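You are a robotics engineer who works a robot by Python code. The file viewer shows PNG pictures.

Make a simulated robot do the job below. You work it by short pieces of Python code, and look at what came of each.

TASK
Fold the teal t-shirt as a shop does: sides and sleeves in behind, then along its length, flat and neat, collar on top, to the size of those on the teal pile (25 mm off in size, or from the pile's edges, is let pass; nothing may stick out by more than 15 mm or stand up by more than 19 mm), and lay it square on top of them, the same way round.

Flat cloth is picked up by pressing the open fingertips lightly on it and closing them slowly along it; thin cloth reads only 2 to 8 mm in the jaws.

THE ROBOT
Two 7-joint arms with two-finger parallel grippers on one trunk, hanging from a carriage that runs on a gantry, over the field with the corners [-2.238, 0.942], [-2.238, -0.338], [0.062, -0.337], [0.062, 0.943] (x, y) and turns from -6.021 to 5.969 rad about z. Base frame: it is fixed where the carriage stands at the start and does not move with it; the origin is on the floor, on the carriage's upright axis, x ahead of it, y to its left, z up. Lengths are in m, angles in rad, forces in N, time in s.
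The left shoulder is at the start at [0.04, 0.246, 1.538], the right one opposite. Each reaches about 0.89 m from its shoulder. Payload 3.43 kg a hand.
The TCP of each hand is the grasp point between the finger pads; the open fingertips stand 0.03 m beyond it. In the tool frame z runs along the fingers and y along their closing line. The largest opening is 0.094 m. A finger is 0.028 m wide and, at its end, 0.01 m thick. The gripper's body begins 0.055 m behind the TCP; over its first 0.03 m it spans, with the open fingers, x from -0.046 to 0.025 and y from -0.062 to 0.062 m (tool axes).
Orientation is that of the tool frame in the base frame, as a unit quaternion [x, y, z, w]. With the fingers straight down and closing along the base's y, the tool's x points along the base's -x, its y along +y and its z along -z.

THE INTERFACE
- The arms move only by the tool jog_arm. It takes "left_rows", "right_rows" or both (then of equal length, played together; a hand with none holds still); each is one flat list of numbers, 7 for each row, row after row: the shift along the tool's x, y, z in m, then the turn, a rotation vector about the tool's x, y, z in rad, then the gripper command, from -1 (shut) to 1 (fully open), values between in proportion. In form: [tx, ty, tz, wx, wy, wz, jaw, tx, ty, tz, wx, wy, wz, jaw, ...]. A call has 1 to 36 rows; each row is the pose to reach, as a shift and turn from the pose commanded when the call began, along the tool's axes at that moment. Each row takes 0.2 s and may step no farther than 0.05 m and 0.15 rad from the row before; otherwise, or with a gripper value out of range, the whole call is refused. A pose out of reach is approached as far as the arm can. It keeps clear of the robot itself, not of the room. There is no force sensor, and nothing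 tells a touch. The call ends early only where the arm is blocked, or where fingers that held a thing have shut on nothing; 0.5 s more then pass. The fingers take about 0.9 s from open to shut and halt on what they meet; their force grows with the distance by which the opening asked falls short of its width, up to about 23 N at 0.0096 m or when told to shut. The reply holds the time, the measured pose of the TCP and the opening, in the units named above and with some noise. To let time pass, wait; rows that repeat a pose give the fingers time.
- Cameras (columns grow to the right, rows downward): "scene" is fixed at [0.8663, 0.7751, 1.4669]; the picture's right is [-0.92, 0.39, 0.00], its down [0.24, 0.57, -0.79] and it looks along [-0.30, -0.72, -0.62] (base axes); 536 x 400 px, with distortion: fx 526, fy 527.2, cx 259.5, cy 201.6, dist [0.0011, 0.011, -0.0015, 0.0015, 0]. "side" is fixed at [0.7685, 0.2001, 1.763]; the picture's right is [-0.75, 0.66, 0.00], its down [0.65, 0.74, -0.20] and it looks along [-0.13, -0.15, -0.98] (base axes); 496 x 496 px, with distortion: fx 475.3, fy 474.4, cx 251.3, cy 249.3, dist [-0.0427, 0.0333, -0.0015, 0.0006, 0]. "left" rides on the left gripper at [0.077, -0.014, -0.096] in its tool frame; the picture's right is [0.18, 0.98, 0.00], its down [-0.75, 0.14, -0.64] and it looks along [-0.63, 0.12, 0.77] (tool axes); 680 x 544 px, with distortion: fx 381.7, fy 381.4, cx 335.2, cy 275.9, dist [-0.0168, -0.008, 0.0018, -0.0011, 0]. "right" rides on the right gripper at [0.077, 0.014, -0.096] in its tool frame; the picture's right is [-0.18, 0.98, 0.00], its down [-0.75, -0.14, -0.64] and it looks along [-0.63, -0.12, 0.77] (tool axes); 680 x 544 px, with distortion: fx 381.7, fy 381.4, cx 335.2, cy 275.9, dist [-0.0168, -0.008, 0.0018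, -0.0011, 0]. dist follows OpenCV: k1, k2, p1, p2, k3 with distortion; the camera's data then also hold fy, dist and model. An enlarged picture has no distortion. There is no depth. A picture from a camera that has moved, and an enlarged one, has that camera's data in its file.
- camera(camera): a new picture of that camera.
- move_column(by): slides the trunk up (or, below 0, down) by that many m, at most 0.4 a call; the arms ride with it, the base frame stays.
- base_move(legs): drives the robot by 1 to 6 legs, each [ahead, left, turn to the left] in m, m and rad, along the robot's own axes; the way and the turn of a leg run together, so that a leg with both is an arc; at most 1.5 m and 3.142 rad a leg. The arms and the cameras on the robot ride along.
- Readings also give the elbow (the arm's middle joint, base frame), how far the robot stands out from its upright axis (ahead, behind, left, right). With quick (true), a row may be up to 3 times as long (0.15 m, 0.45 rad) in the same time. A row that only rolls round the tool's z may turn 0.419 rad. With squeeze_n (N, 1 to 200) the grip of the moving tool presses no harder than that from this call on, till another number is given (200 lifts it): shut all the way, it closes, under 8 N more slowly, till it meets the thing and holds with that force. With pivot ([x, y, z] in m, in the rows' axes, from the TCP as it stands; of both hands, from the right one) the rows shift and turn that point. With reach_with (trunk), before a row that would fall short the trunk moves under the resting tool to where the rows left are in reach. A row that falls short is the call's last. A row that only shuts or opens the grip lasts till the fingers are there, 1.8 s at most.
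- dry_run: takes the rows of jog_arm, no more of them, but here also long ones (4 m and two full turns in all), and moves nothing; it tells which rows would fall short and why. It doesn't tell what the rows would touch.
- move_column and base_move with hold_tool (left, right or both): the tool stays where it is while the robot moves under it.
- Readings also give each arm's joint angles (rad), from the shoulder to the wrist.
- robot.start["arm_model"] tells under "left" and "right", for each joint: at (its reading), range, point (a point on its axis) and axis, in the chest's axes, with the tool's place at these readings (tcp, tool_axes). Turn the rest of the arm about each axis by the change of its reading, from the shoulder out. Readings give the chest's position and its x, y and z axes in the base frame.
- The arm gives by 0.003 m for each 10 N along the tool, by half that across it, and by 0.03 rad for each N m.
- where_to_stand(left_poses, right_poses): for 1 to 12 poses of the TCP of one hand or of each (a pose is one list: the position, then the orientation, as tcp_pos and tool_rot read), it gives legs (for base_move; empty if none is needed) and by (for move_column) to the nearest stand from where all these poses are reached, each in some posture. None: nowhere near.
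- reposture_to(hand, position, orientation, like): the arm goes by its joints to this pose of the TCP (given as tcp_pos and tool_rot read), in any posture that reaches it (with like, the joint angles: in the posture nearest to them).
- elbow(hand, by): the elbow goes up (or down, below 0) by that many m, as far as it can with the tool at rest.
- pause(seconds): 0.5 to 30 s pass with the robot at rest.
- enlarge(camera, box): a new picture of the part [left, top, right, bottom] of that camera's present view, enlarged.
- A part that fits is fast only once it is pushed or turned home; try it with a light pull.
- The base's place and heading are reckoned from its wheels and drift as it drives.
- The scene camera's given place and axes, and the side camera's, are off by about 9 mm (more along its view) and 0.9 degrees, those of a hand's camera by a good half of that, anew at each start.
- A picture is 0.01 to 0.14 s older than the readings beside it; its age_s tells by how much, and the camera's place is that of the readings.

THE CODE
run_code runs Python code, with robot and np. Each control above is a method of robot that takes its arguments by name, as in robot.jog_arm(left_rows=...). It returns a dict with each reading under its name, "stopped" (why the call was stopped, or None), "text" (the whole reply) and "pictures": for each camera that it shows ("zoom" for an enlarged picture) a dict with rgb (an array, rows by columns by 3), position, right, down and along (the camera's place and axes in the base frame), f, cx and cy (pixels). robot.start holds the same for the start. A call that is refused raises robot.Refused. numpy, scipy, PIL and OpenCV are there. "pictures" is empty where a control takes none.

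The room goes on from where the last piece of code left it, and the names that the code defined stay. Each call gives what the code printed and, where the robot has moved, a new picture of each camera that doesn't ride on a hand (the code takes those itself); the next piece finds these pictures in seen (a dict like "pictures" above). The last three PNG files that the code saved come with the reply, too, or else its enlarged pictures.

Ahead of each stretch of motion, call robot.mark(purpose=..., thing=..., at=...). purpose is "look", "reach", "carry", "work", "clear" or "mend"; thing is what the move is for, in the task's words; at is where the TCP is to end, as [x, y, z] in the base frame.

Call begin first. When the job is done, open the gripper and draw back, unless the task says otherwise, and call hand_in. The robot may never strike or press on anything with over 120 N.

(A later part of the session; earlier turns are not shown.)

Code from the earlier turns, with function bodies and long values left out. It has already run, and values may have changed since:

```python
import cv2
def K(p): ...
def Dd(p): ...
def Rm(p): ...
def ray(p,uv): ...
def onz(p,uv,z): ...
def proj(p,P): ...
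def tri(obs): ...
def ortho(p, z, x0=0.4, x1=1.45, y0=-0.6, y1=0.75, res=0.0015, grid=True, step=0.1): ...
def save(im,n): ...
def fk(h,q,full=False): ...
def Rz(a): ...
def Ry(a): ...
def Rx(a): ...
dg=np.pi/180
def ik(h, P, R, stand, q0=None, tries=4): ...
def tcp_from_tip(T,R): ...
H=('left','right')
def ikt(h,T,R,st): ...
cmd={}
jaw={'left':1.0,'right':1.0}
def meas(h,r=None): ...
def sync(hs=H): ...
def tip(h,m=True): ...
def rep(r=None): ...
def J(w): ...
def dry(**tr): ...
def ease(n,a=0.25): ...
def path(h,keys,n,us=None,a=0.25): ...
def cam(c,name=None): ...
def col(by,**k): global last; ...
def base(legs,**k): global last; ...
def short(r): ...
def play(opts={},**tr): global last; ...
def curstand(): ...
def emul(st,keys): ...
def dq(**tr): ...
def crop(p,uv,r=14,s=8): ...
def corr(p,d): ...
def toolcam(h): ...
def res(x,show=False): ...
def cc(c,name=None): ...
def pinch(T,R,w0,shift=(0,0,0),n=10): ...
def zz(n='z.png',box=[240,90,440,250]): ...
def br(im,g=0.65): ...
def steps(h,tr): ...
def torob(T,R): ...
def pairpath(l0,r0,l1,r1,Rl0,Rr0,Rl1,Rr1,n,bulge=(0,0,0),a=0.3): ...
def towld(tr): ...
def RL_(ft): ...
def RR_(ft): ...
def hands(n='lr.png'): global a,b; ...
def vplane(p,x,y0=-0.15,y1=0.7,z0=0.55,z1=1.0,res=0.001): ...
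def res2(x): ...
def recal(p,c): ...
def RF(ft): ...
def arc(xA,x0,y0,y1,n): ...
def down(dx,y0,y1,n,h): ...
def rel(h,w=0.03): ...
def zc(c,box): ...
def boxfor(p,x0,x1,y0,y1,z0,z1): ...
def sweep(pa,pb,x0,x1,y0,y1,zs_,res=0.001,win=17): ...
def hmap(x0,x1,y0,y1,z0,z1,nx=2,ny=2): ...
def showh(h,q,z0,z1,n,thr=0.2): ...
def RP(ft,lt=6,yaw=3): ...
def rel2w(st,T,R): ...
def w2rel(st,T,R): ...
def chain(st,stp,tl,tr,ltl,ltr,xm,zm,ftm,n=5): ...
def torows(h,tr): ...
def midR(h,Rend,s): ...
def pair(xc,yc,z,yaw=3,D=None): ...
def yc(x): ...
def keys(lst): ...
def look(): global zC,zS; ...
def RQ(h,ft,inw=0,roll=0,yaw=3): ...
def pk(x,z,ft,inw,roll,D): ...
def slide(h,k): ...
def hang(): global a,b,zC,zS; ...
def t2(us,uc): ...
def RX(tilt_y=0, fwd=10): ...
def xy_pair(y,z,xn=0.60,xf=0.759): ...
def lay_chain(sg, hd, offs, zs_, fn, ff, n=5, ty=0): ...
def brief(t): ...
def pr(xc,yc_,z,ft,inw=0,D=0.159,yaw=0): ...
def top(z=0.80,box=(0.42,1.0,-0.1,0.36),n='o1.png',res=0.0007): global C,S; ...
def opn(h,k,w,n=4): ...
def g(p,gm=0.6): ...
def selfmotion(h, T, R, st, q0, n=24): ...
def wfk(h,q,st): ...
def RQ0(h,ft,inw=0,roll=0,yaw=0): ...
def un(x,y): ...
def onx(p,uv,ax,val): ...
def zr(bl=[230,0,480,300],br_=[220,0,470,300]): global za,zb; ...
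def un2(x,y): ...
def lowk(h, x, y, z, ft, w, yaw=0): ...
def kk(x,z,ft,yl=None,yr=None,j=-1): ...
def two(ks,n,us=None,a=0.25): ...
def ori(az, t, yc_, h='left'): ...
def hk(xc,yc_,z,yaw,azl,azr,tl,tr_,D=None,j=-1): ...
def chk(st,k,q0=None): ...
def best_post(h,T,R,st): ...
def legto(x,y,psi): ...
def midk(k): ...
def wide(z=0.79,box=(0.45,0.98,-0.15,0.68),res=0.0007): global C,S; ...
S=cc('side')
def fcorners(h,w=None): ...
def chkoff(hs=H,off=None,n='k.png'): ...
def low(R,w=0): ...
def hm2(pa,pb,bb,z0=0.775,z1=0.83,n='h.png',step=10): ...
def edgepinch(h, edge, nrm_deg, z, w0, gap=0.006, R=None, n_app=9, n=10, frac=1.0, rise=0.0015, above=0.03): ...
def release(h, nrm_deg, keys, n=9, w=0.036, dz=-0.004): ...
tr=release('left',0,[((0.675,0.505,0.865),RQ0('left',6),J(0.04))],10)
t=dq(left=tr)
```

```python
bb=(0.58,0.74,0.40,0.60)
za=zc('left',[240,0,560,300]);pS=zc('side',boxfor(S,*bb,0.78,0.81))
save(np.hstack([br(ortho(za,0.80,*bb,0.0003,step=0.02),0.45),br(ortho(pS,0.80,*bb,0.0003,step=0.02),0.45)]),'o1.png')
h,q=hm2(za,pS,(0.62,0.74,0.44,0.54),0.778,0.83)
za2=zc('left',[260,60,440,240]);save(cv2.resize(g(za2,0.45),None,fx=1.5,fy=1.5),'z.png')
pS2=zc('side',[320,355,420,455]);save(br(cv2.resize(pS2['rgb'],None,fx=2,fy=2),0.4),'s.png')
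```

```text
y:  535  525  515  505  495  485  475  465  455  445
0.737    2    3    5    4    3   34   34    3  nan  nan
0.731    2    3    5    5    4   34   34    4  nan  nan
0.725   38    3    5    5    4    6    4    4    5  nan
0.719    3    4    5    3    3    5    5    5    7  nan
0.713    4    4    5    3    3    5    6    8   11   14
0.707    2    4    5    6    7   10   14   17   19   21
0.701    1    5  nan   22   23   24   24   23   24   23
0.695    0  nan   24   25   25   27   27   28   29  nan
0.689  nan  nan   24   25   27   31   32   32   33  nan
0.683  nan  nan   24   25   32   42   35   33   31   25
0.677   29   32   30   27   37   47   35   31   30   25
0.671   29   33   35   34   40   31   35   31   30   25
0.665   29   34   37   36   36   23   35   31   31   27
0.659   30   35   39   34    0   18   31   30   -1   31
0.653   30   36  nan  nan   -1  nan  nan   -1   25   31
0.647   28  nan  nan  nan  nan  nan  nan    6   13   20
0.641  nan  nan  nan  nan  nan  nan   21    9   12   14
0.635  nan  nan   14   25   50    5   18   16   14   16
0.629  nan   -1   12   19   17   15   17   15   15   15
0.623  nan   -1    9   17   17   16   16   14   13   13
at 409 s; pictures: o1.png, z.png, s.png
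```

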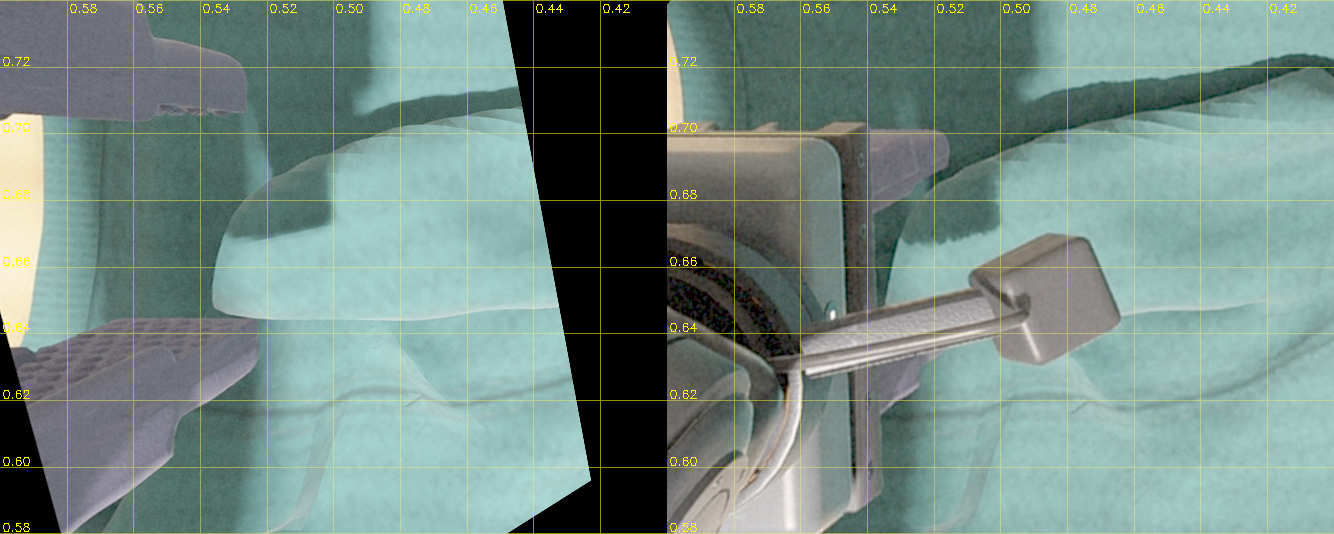

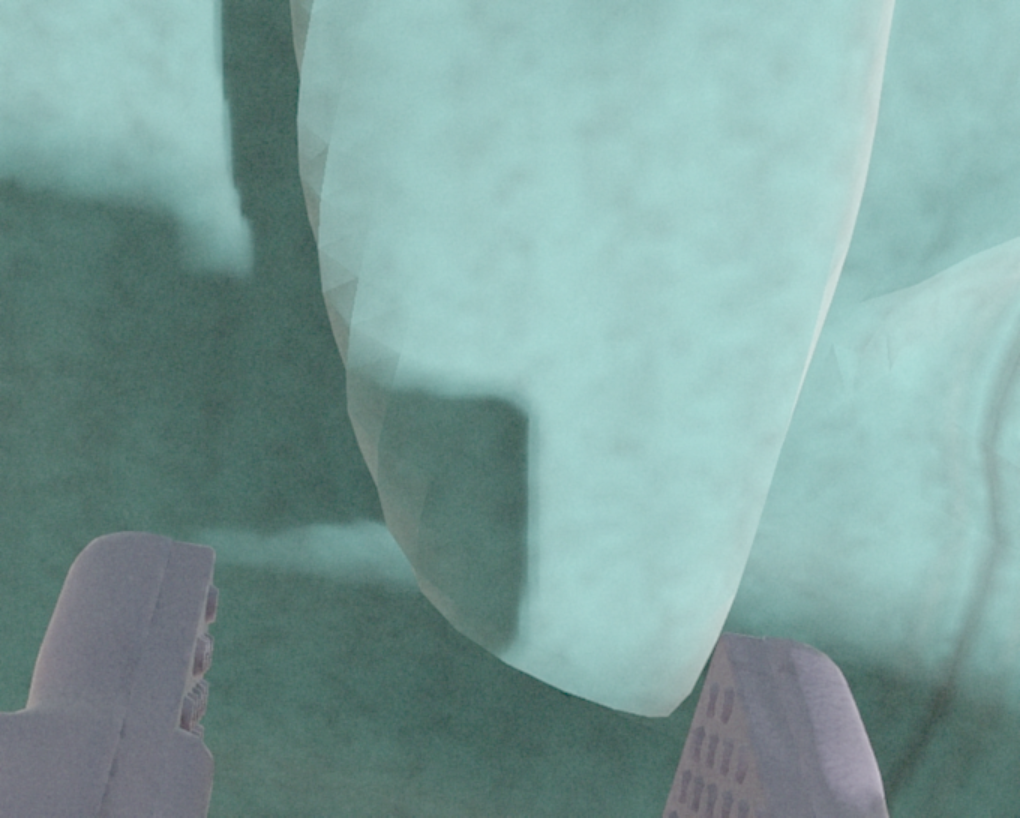

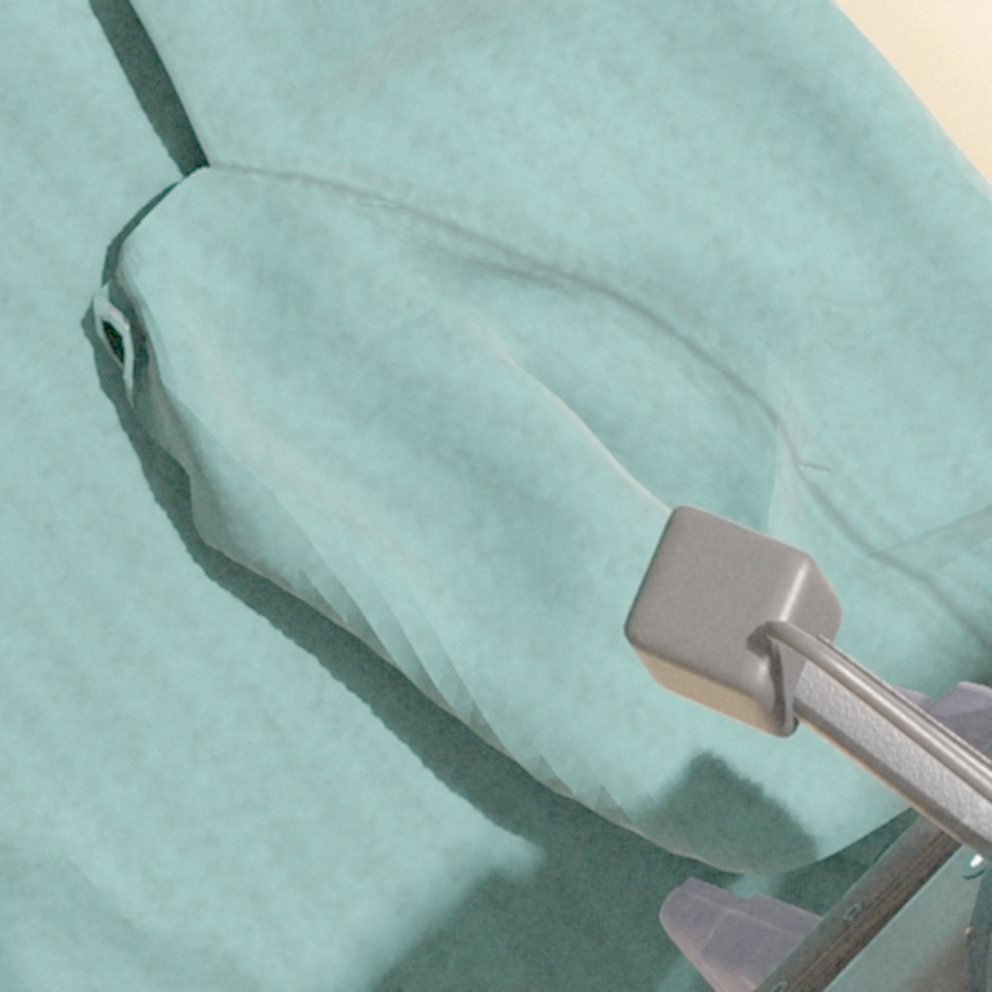

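```python
import inspect
rep()
wide()
hands()
```

```text
t 408.8 stopped None base [-0.04, 0.2635, -0.106] chest [-0.0408, 0.2612, 1.2459] out [0.73, 0.09, 0.4, 0.32]
  left tip [0.6751 0.5056 0.8655] err [0.1 0.7 0.5] rot err [-0.003 -0.    -0.003] w 0.0392 q [0.859, 0.11, 0.187, 0.89, -0.62, -1.665, 2.08] el [0.303, 0.515, 1.049]
  right tip [ 0.6203 -0.0222  0.7974] err [ 0.3 -0.2  0.4] rot err [0.001 0.001 0.   ] w 0.0047 q [0.89, 0.038, -0.052, 0.665, -0.621, -1.442, -1.052] el [0.253, -0.029, 1.057]
at 409 s; pictures: o1.png, c.png, lr.png
```

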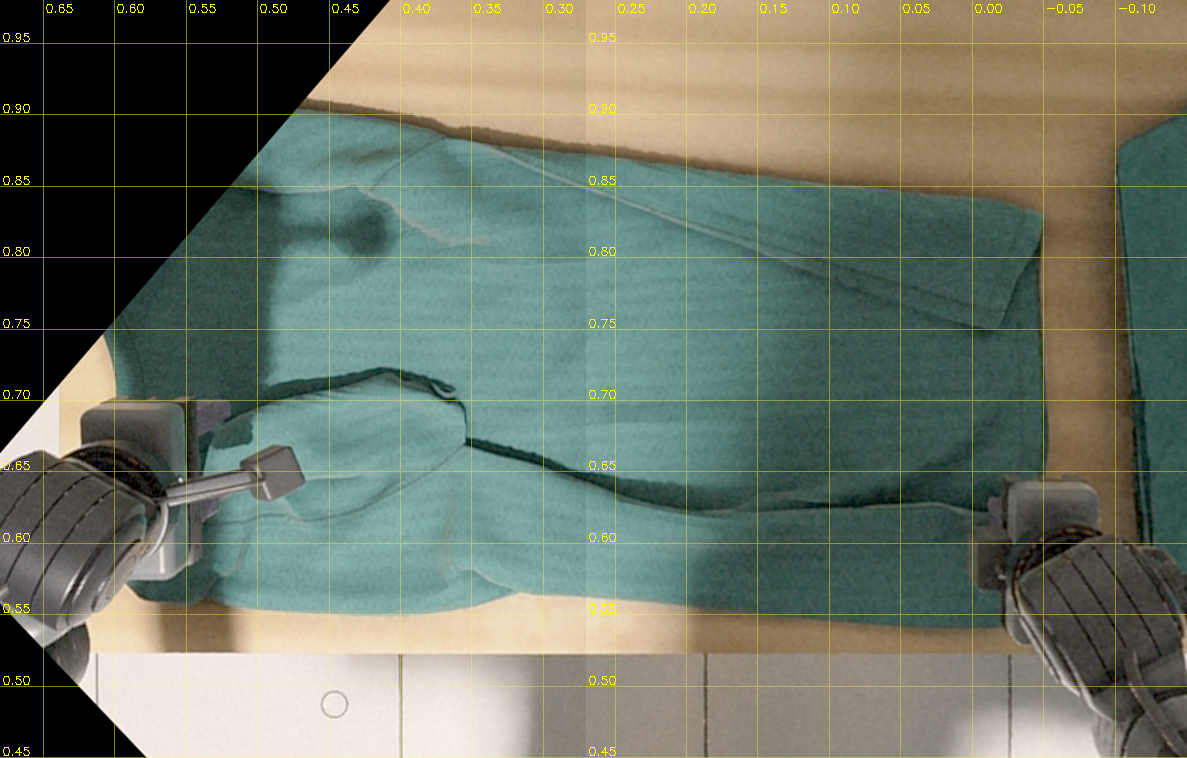

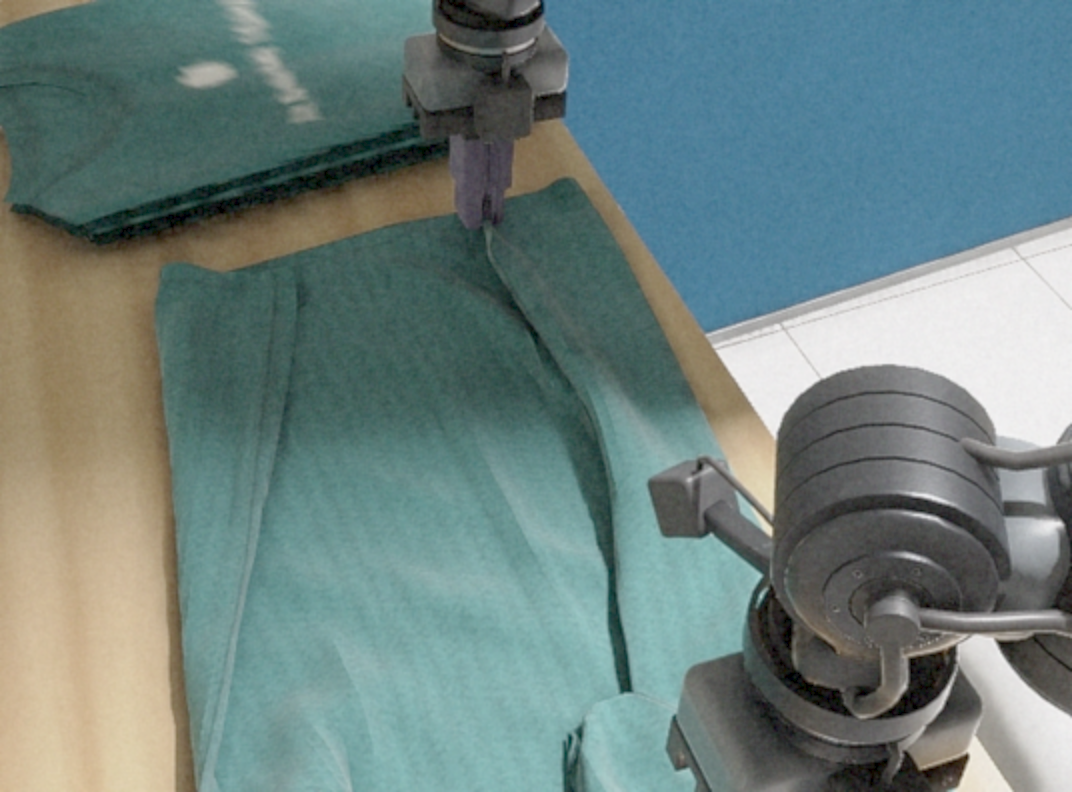

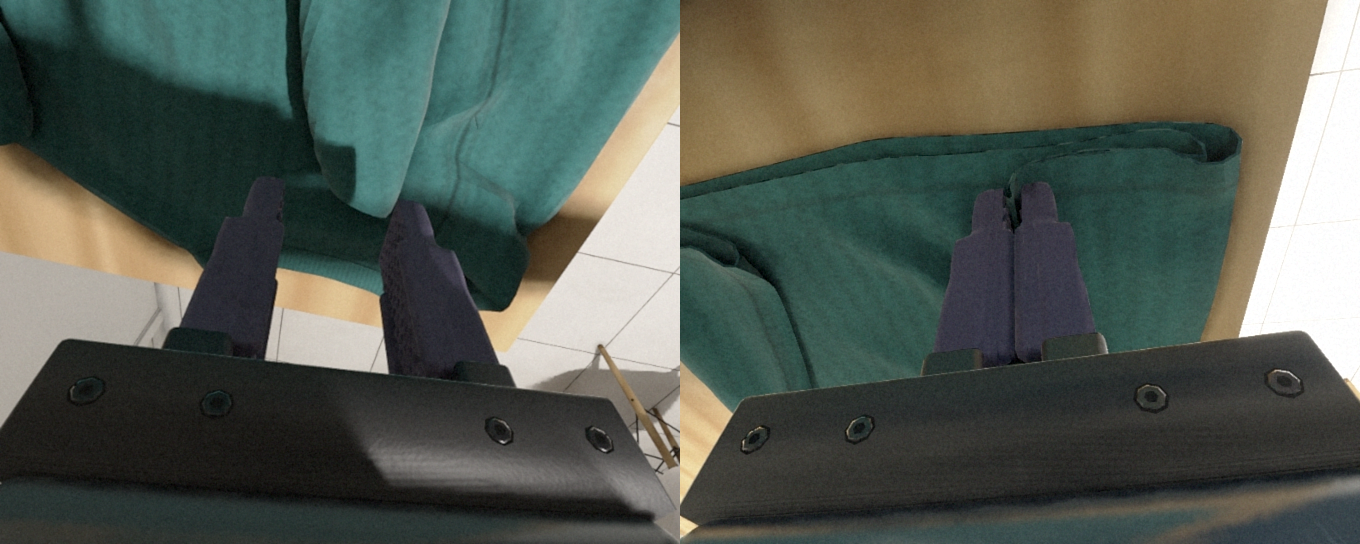

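```python
pL=zc('left',[230,0,560,330]);
pS=zc('side',boxfor(S,0.54,0.76,0.32,0.58,0.79,0.81))
pC=zc('scene',[300,330,400,400])
save(np.rot90(g(pL),-1),'z.png')
save(br(ortho(pS,0.80,0.53,0.77,0.31,0.60,0.0003,step=0.02),0.55),'o1.png')
save(g(pC),'c.png')
```

```text
at 409 s; pictures: z.png, o1.png, c.png
```

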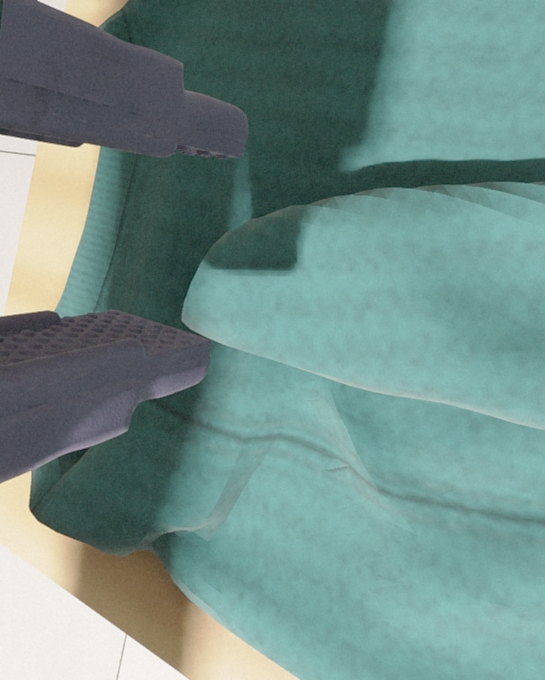

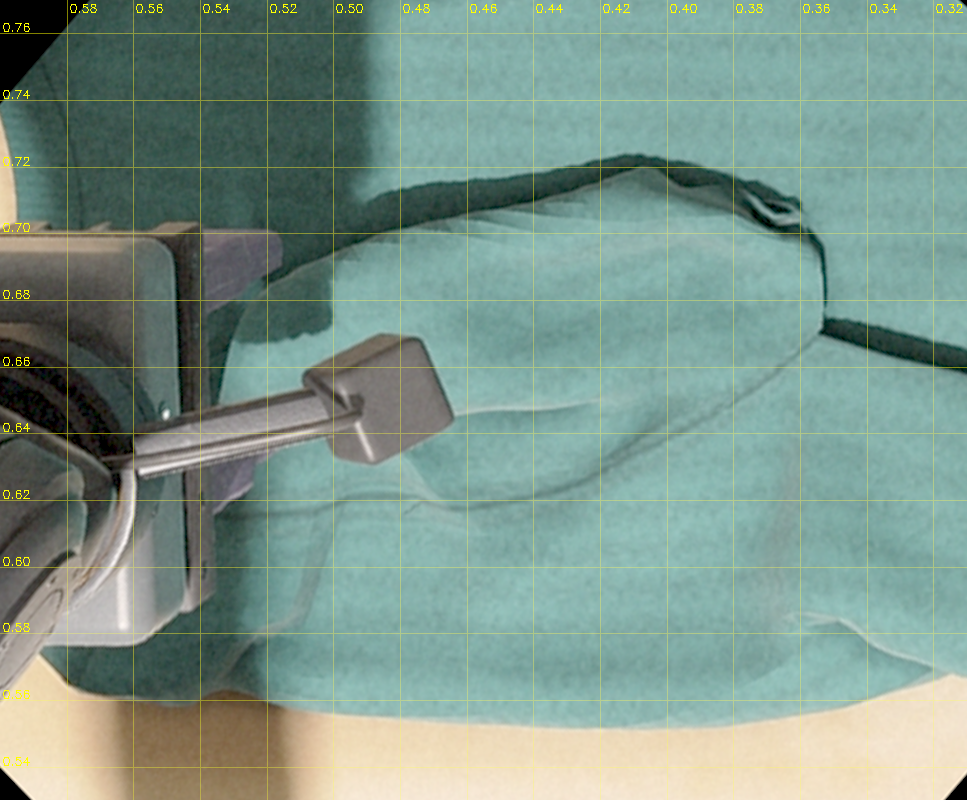

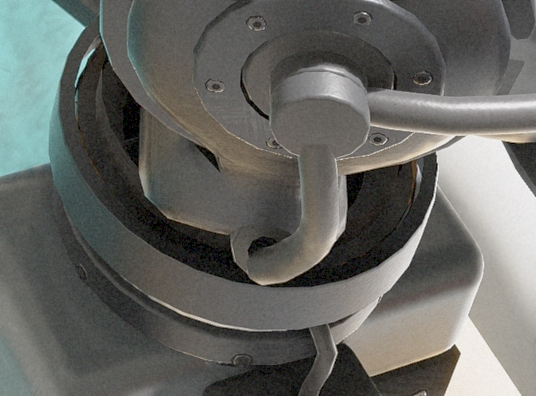

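```python
R=RQ0('left',6)
T=np.array([0.674,0.490,0.7975])
tr=path('left',[(T+[0,0.002,0.035],R,J(0.066)),(T,R,J(0.066))],8)+pinch(T,R,0.066,(0,0,0.001),10)[1:]
print(steps('left',tr),brief(dq(left=tr)))
robot.mark(purpose='mend',thing='near sleeve of the teal t-shirt (tucked end)',at=list(tcp_from_tip(T,R)))
play(left=tr);rep()
hands()
```

```text
(np.float64(0.0112), 0.0) every row is in reach
t 420.2 stopped None base [-0.04, 0.2635, -0.106] chest [-0.0408, 0.2612, 1.2459] out [0.73, 0.09, 0.38, 0.32]
  left tip [0.6742 0.4904 0.7989] err [0.2 0.5 0.4] rot err [-0.003  0.    -0.002] w 0.0079 q [0.836, 0.129, 0.059, 0.745, -0.515, -1.473, 2.059] el [0.299, 0.518, 1.044]
  right tip [ 0.6203 -0.0221  0.7974] err [ 0.3 -0.1  0.4] rot err [-0. -0.  0.] w 0.0047 q [0.89, 0.038, -0.052, 0.665, -0.621, -1.442, -1.052] el [0.253, -0.029, 1.057]
at 421 s; pictures: scene, side, lr.png
```

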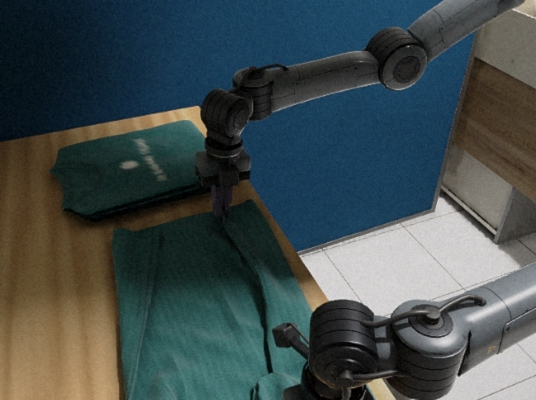

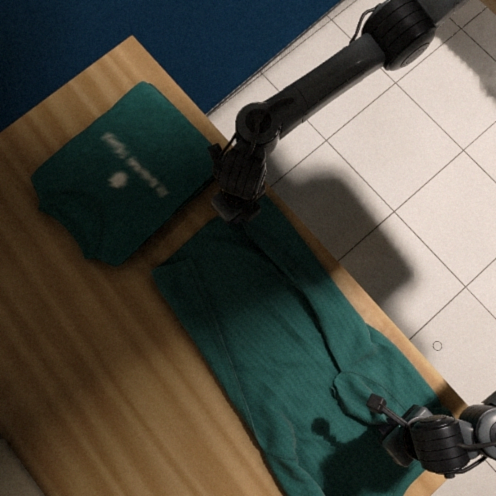

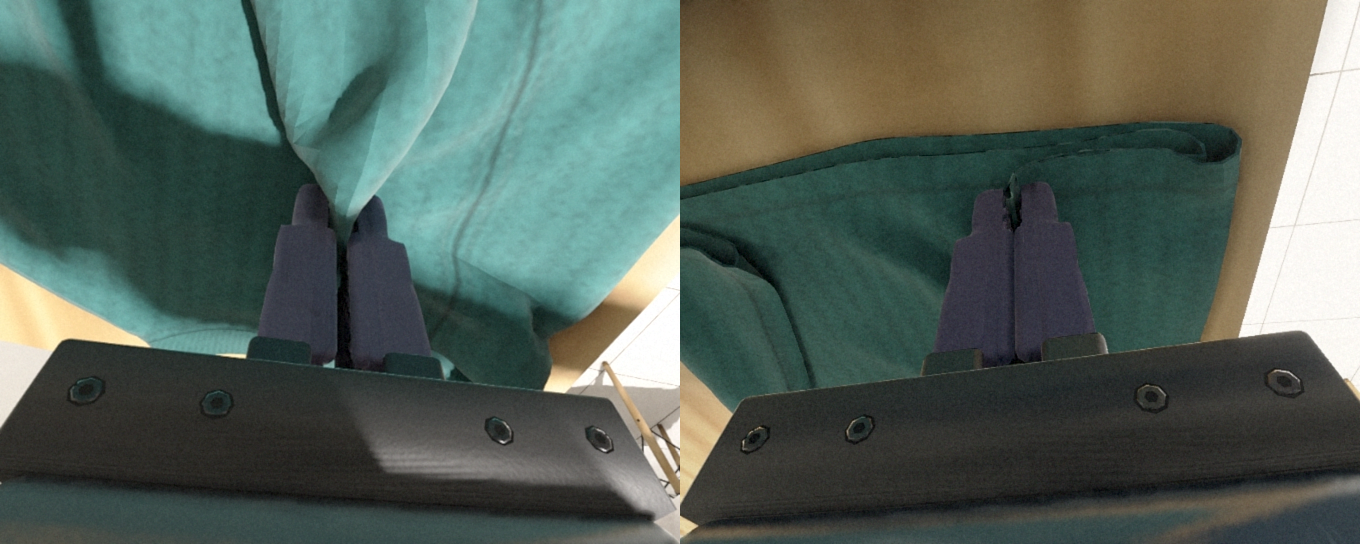

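```python
R=RQ0('left',10)
T=np.array([0.668,0.490,0.882])
tr=path('left',[(np.array([0.675,0.49,0.84]),RQ0('left',8),-1),(T,R,-1)],8)
print(steps('left',tr),brief(dq(left=tr)))
robot.mark(purpose='mend',thing='near sleeve of the teal t-shirt (free the tucked end)',at=list(tcp_from_tip(T,R)))
play(left=tr);rep()
hands()
S=cc('side');pS=zc('side',boxfor(S,0.52,0.80,0.25,0.58,0.79,0.88));save(g(pS),'z.png')
```

```text
(np.float64(0.0134), 0.011) every row is in reach
t 422.9 stopped None base [-0.04, 0.2635, -0.106] chest [-0.0408, 0.2612, 1.2459] out [0.73, 0.09, 0.38, 0.32]
  left tip [0.6688 0.4903 0.8821] err [1.  0.4 0.2] rot err [-0.004  0.006 -0.005] w 0.0079 q [0.784, 0.065, 0.195, 1.072, -0.586, -1.707, 2.059] el [0.287, 0.501, 1.028]
  right tip [ 0.6204 -0.0222  0.7975] err [ 0.4 -0.2  0.5] rot err [-0. -0.  0.] w 0.0047 q [0.89, 0.038, -0.052, 0.665, -0.621, -1.442, -1.052] el [0.253, -0.029, 1.057]
at 423 s; pictures: scene, side, lr.png, z.png
```

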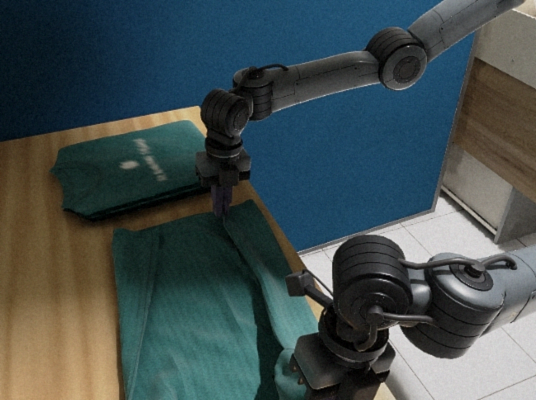

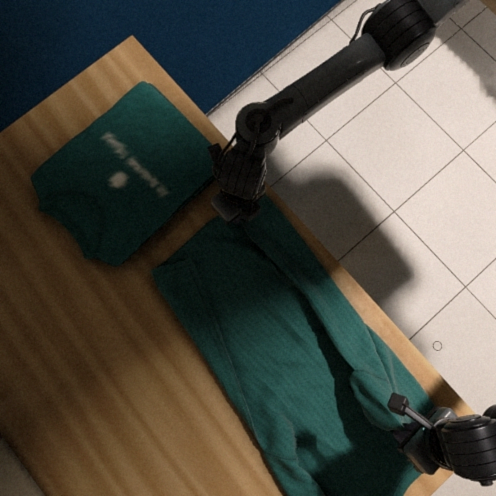

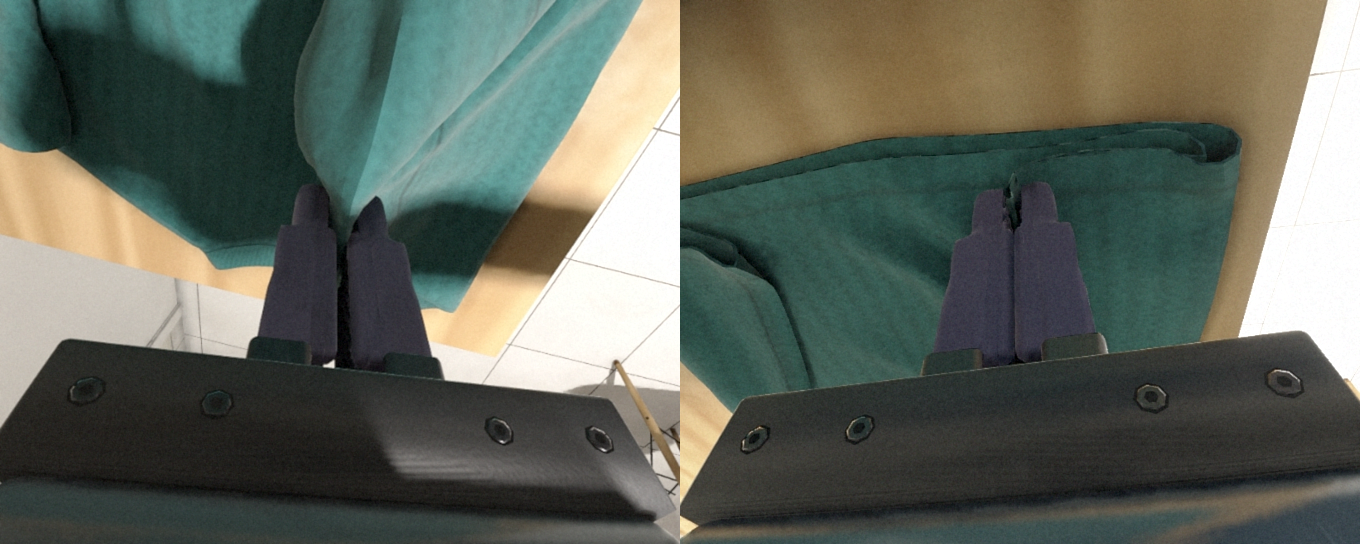

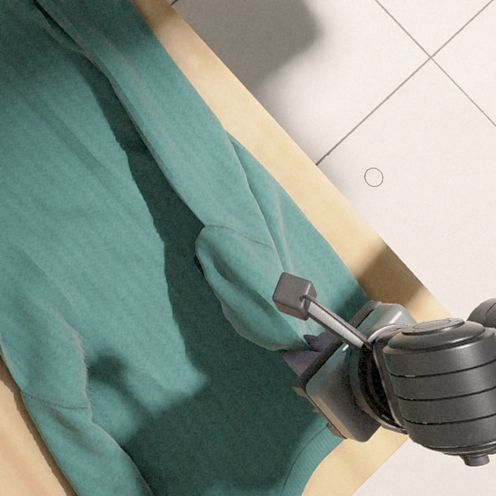

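```python
pC=zc('scene',[250,320,350,400]);pL=zc('left',[260,0,560,260]);pR=zc('right',[0,300,260,544])
save(g(pC,0.5),'c.png');save(np.rot90(g(pL),-1),'z.png')
pS=zc('side',boxfor(S,0.62,0.74,0.33,0.52,0.79,0.88));save(g(pS,0.5),'o1.png')
```

```text
at 423 s; pictures: c.png, z.png, o1.png
```

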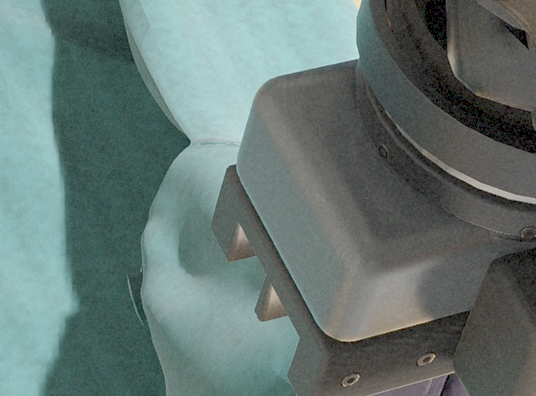

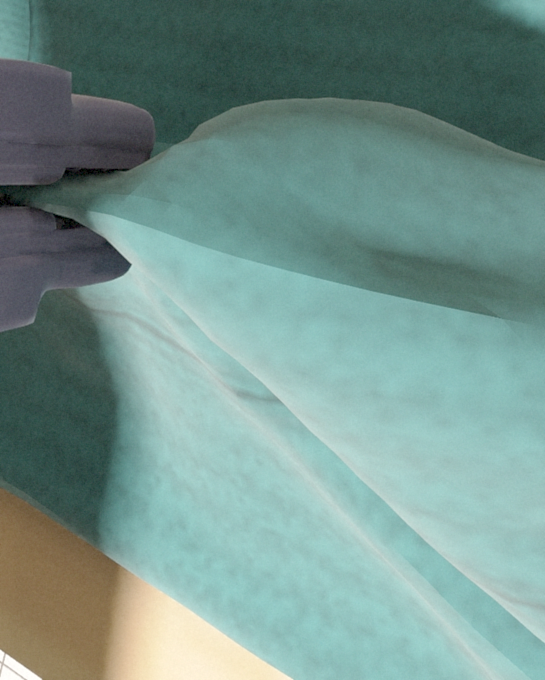

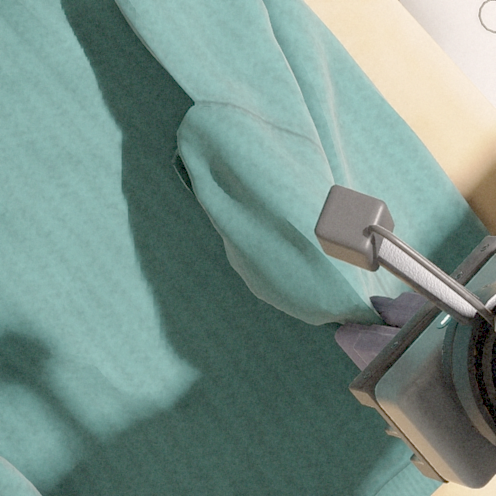

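```python
def arc(h,xf,y0,y1,r0,r1,angs,fts,zb=0.783):
    ks=[]
    for i,(a_,ft) in enumerate(zip(angs,fts)):
        u=(i+1)/len(angs);r=r0+(r1-r0)*u
        ks.append((np.array([xf+r*np.cos(a_*dg),y0+(y1-y0)*u,zb+r*np.sin(a_*dg)]),RQ0(h,ft),-1))
    return ks
kl=arc('left',0.565,0.49,0.495,0.14,0.14,[70,100,130,165],[28,48,62,70])
kr=arc('right',0.543,-0.022,-0.03,0.078,0.083,[50,90,130,168],[22,42,58,66])
us=[0.25,0.5,0.75,1]
tl=path('left',kl,18,us);trr=path('right',kr,18,us)
print(steps('left',tl),steps('right',trr),brief(dq(left=tl,right=trr)))
print([k[0].round(3) for k in kl],[k[0].round(3) for k in kr])
```

```text
(np.float64(0.0236), 0.099) (np.float64(0.019), 0.099) every row is in reach
[array([0.613, 0.491, 0.915]), array([0.541, 0.492, 0.921]), array([0.475, 0.494, 0.89 ]), array([0.43 , 0.495, 0.819])] [array([ 0.594, -0.024,  0.844]), array([ 0.543, -0.026,  0.864]), array([ 0.49 , -0.028,  0.846]), array([ 0.462, -0.03 ,  0.8  ])]
at 423 s; pictures: scene, side
```

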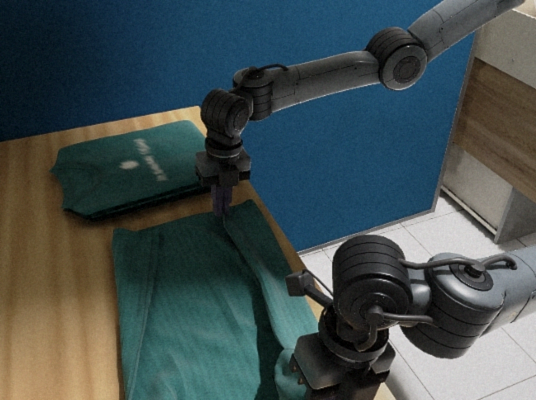

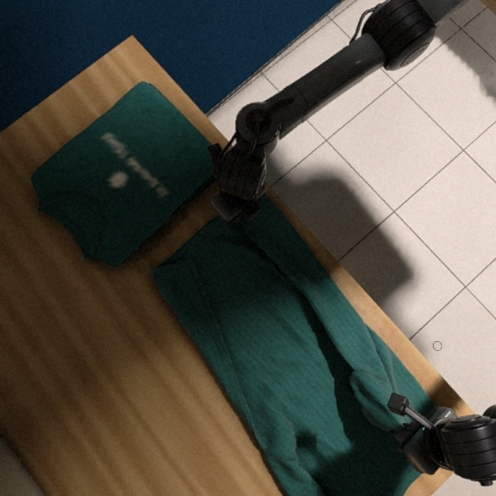

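```python
robot.mark(purpose='mend',thing='near side of the teal t-shirt (open it to take out the pleat)',at=list(tcp_from_tip(kl[-1][0],kl[-1][1])))
play(left=tl,right=trr);rep()
wide(0.79,(0.36,0.95,-0.15,0.68));hands()
```

```text
t 427.2 stopped None base [-0.04, 0.2635, -0.106] chest [-0.0408, 0.2613, 1.2458] out [0.54, 0.11, 0.54, 0.48]
  left tip [0.43   0.4954 0.82  ] err [0.2 0.4 0.7] rot err [-0.003 -0.001 -0.   ] w 0.0072 q [-0.363, 0.714, -0.634, 2.07, 0.803, -0.422, 1.97] el [-0.024, 0.716, 0.986]
  right tip [ 0.4625 -0.0303  0.8004] err [ 0.7 -0.3  0.1] rot err [-0.001  0.001  0.001] w 0.0043 q [-0.211, 0.51, -0.389, 1.89, 0.218, -0.445, -1.152] el [-0.079, -0.138, 0.945]
at 427 s; pictures: scene, side, o1.png, c.png, lr.png
```

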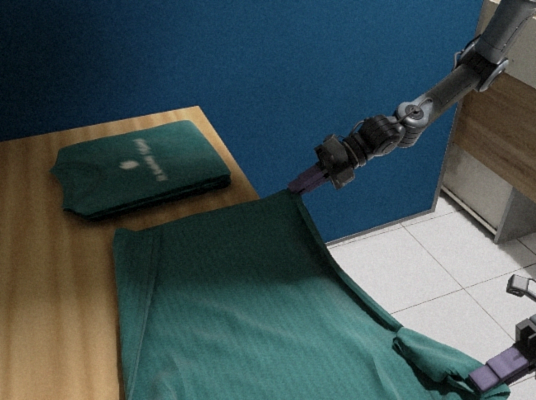

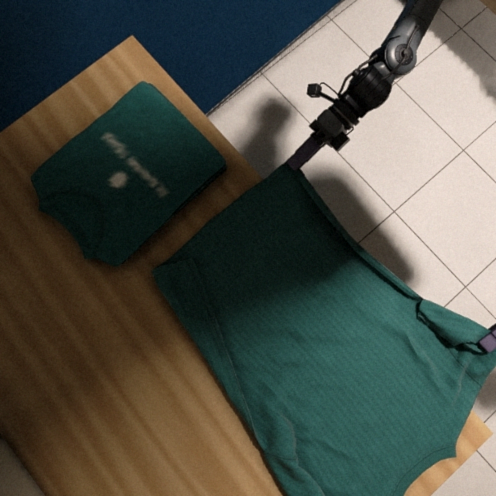

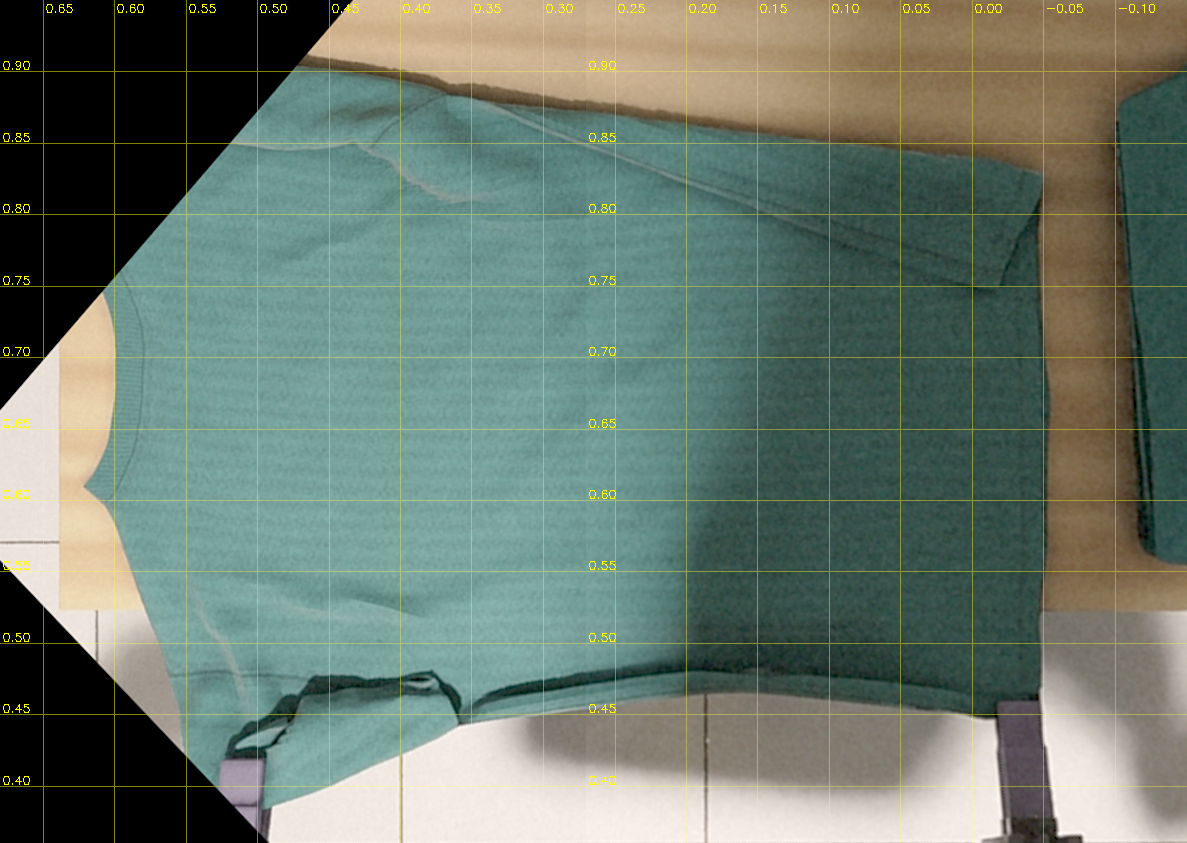

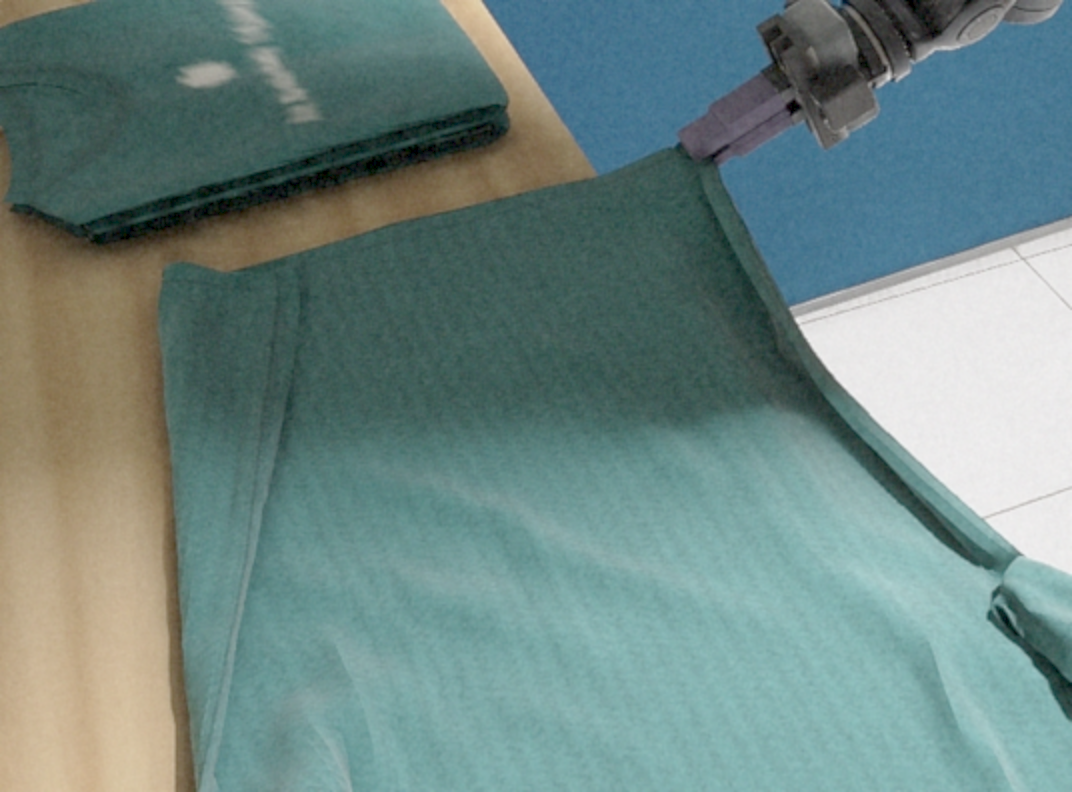

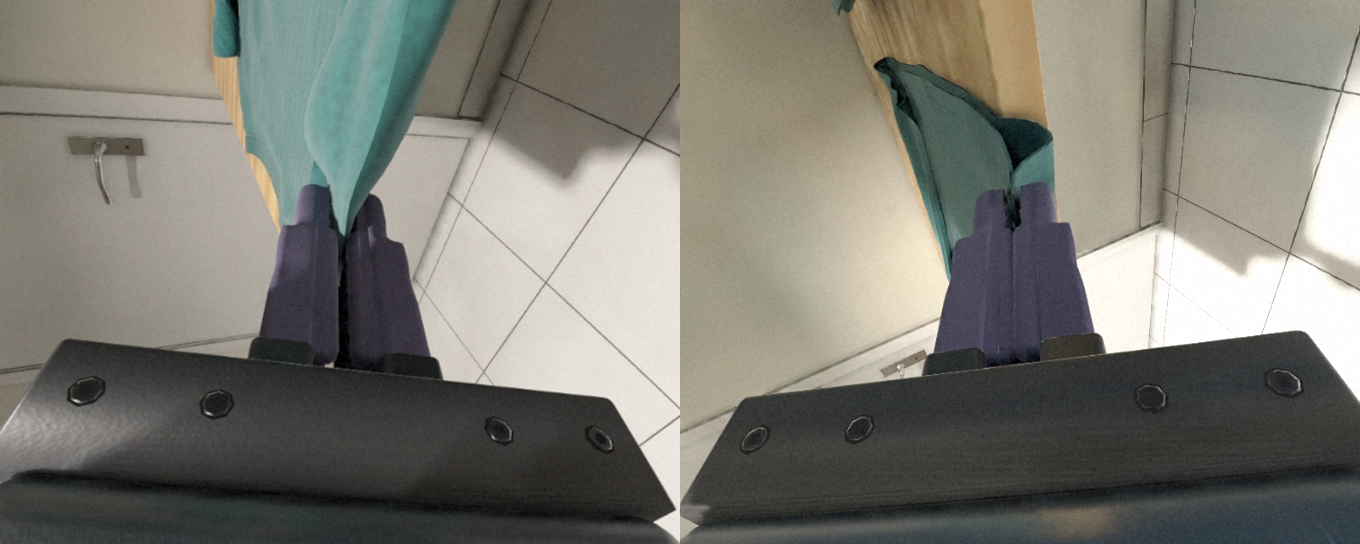

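```python
S=cc('side')
pS=zc('side',boxfor(S,0.37,0.52,0.32,0.57,0.79,0.84));save(g(pS,0.5),'o1.png')
pC=zc('scene',[380,300,520,400]);save(cv2.resize(g(pC,0.5),None,fx=1.6,fy=1.6),'c.png')
pC2=zc('scene',[270,170,410,340]);pS2=zc('side',boxfor(S,0.42,0.52,-0.06,0.2,0.78,0.81))
h_=min(pC2['rgb'].shape[0],pS2['rgb'].shape[0])
save(np.hstack([g(pC2,0.45)[:h_],g(pS2,0.45)[:h_]]),'z.png')
```

```text
at 427 s; pictures: o1.png, c.png, z.png
```

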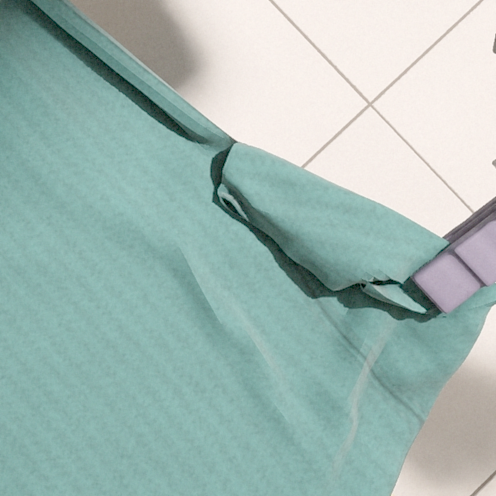

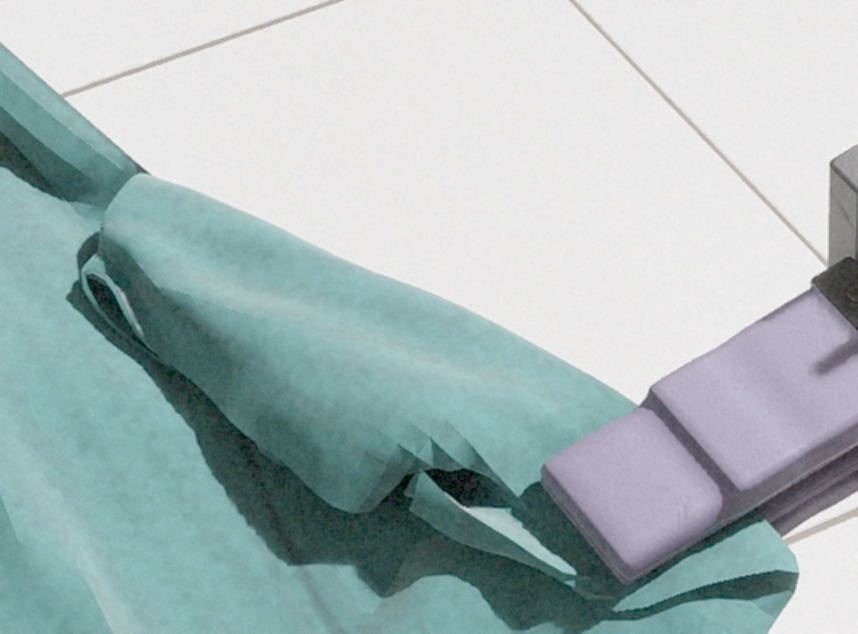

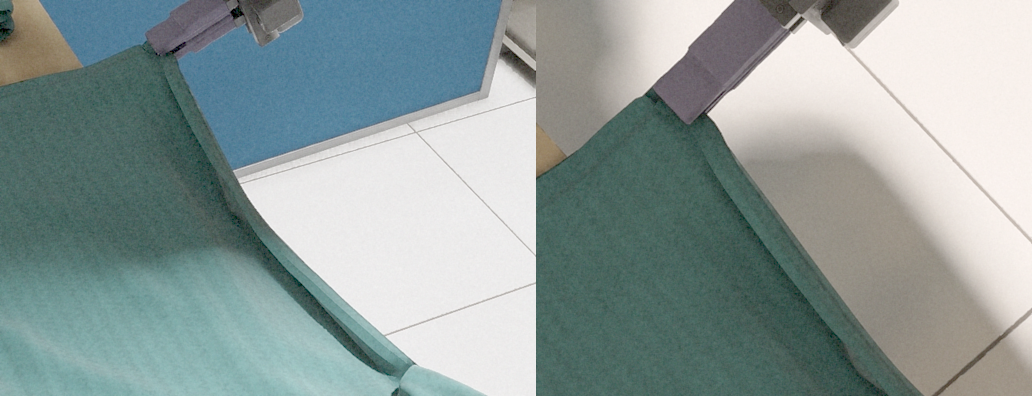

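```python
for ft,w,z in ((110,0.07,0.585),(115,0.06,0.585),(125,0.05,0.585),(110,0.07,0.62)):
    k=lowk('left',0.53,0.47,z,ft,w)
    t=path('left',[(np.array([0.38,0.49,0.78]),RQ0('left',75),J(0.06)),(np.array([0.42,0.48,0.64]),RQ0('left',100),J(0.06)),k],20)
    print(ft,z,dq(left=t)[:420].replace('\n',' | '))
```

```text
110 0.585 left hand would fall short: row 15, 16, 17, 18, 19, 20 (row 15: the arm is stretched; short by 0.006 m and 0.017 rad; the last pose is in reach with the trunk moved by -0.15 m; with reach_with the robot looks for a place from which the rows are in reach)
115 0.585 left hand would fall short: row 15, 16, 17, 18, 19, 20 (row 15: the arm is stretched; short by 0.016 m and 0.035 rad; the last pose is in reach with the trunk moved by -0.15 m; with reach_with the robot looks for a place from which the rows are in reach)
125 0.585 left hand would fall short: row 14, 15, 16, 17, 18, 19, 20 (row 14: the arm is stretched; short by 0.005 m and 0.017 rad; the last pose is in reach with the trunk moved by -0.2 m; with reach_with the robot looks for a place from which the rows are in reach)
110 0.62 left hand would fall short: row 16, 17, 18, 19, 20 (row 16: the arm is stretched; short by 0.004 m and 0.0 rad; the last pose is in reach with the trunk moved by -0.1 m; with reach_with the robot looks for a place from which the rows are in reach)
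at 427 s; pictures: scene, side
```

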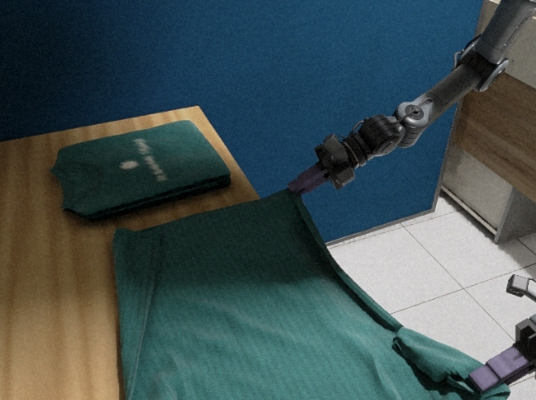

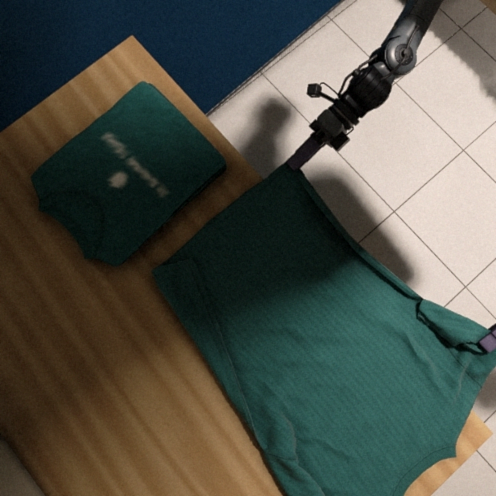

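```python
T=tip('left',False);R=cmd['left'][1]
rows=[(T+[0,0,-0.002],R,J(0.03)),(T+[-0.004,0,-0.004],R,J(0.06))]
c0,j0=cmd['left'],jaw['left'];cmd['left']=(tcp_from_tip(rows[-1][0],R),R);jaw['left']=J(0.06)
ke=(np.array([0.372,0.485,0.715]),RQ0('left',95),J(0.07))
rows+=path('left',[(np.array([0.372,0.495,0.812]),RQ0('left',72),J(0.07)),ke],12);cmd['left'],jaw['left']=c0,j0
print(steps('left',rows),brief(dq(left=rows)))
print(best_post('right',(0.4625,-0.03,0.80),RQ0('right',66),(-0.04,0.2613,-0.106,1.096)),best_post('right',(0.4625,-0.03,0.78),RQ0('right',85),(-0.04,0.2613,-0.106,1.096)))
if 'every row' in dq(left=rows):
    robot.mark(purpose='mend',thing='near sleeve of the teal t-shirt (let it unroll)',at=list(tcp_from_tip(ke[0],ke[1])))
    play(left=rows);rep();hands()
    pC=zc('scene',[270,170,536,400]);save(cv2.resize(g(pC,0.5),None,fx=1.6,fy=1.6),'c.png')
```

```text
(np.float64(0.0231), 0.066) every row is in reach
([0.94, 1.19, -1.67, 2.25, 0.51, -0.9, -0.45], 0.27, np.float64(0.0), [0.06, -0.3, 1.0]) ([0.26, 0.97, -1.18, 2.06, 0.93, -0.42, -0.96], 0.46, np.float64(0.0), [0.01, -0.26, 0.89])
t 430.7 stopped None base [-0.04, 0.2635, -0.106] chest [-0.0408, 0.2613, 1.246] out [0.54, 0.12, 0.43, 0.48]
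  left tip [0.3723 0.4845 0.7156] err [ 0.3 -0.4  0.7] rot err [ 0.002  0.003 -0.004] w 0.0684 q [-0.328, 0.351, -0.71, 1.323, 1.054, 0.476, 2.206] el [-0.046, 0.607, 0.931]
  right tip [ 0.4624 -0.0297  0.8005] err [0.6 0.3 0.2] rot err [-0.001  0.001  0.001] w 0.0043 q [-0.211, 0.508, -0.391, 1.89, 0.22, -0.445, -1.154] el [-0.079, -0.138, 0.945]
at 432 s; pictures: scene, side, lr.png, c.png
```

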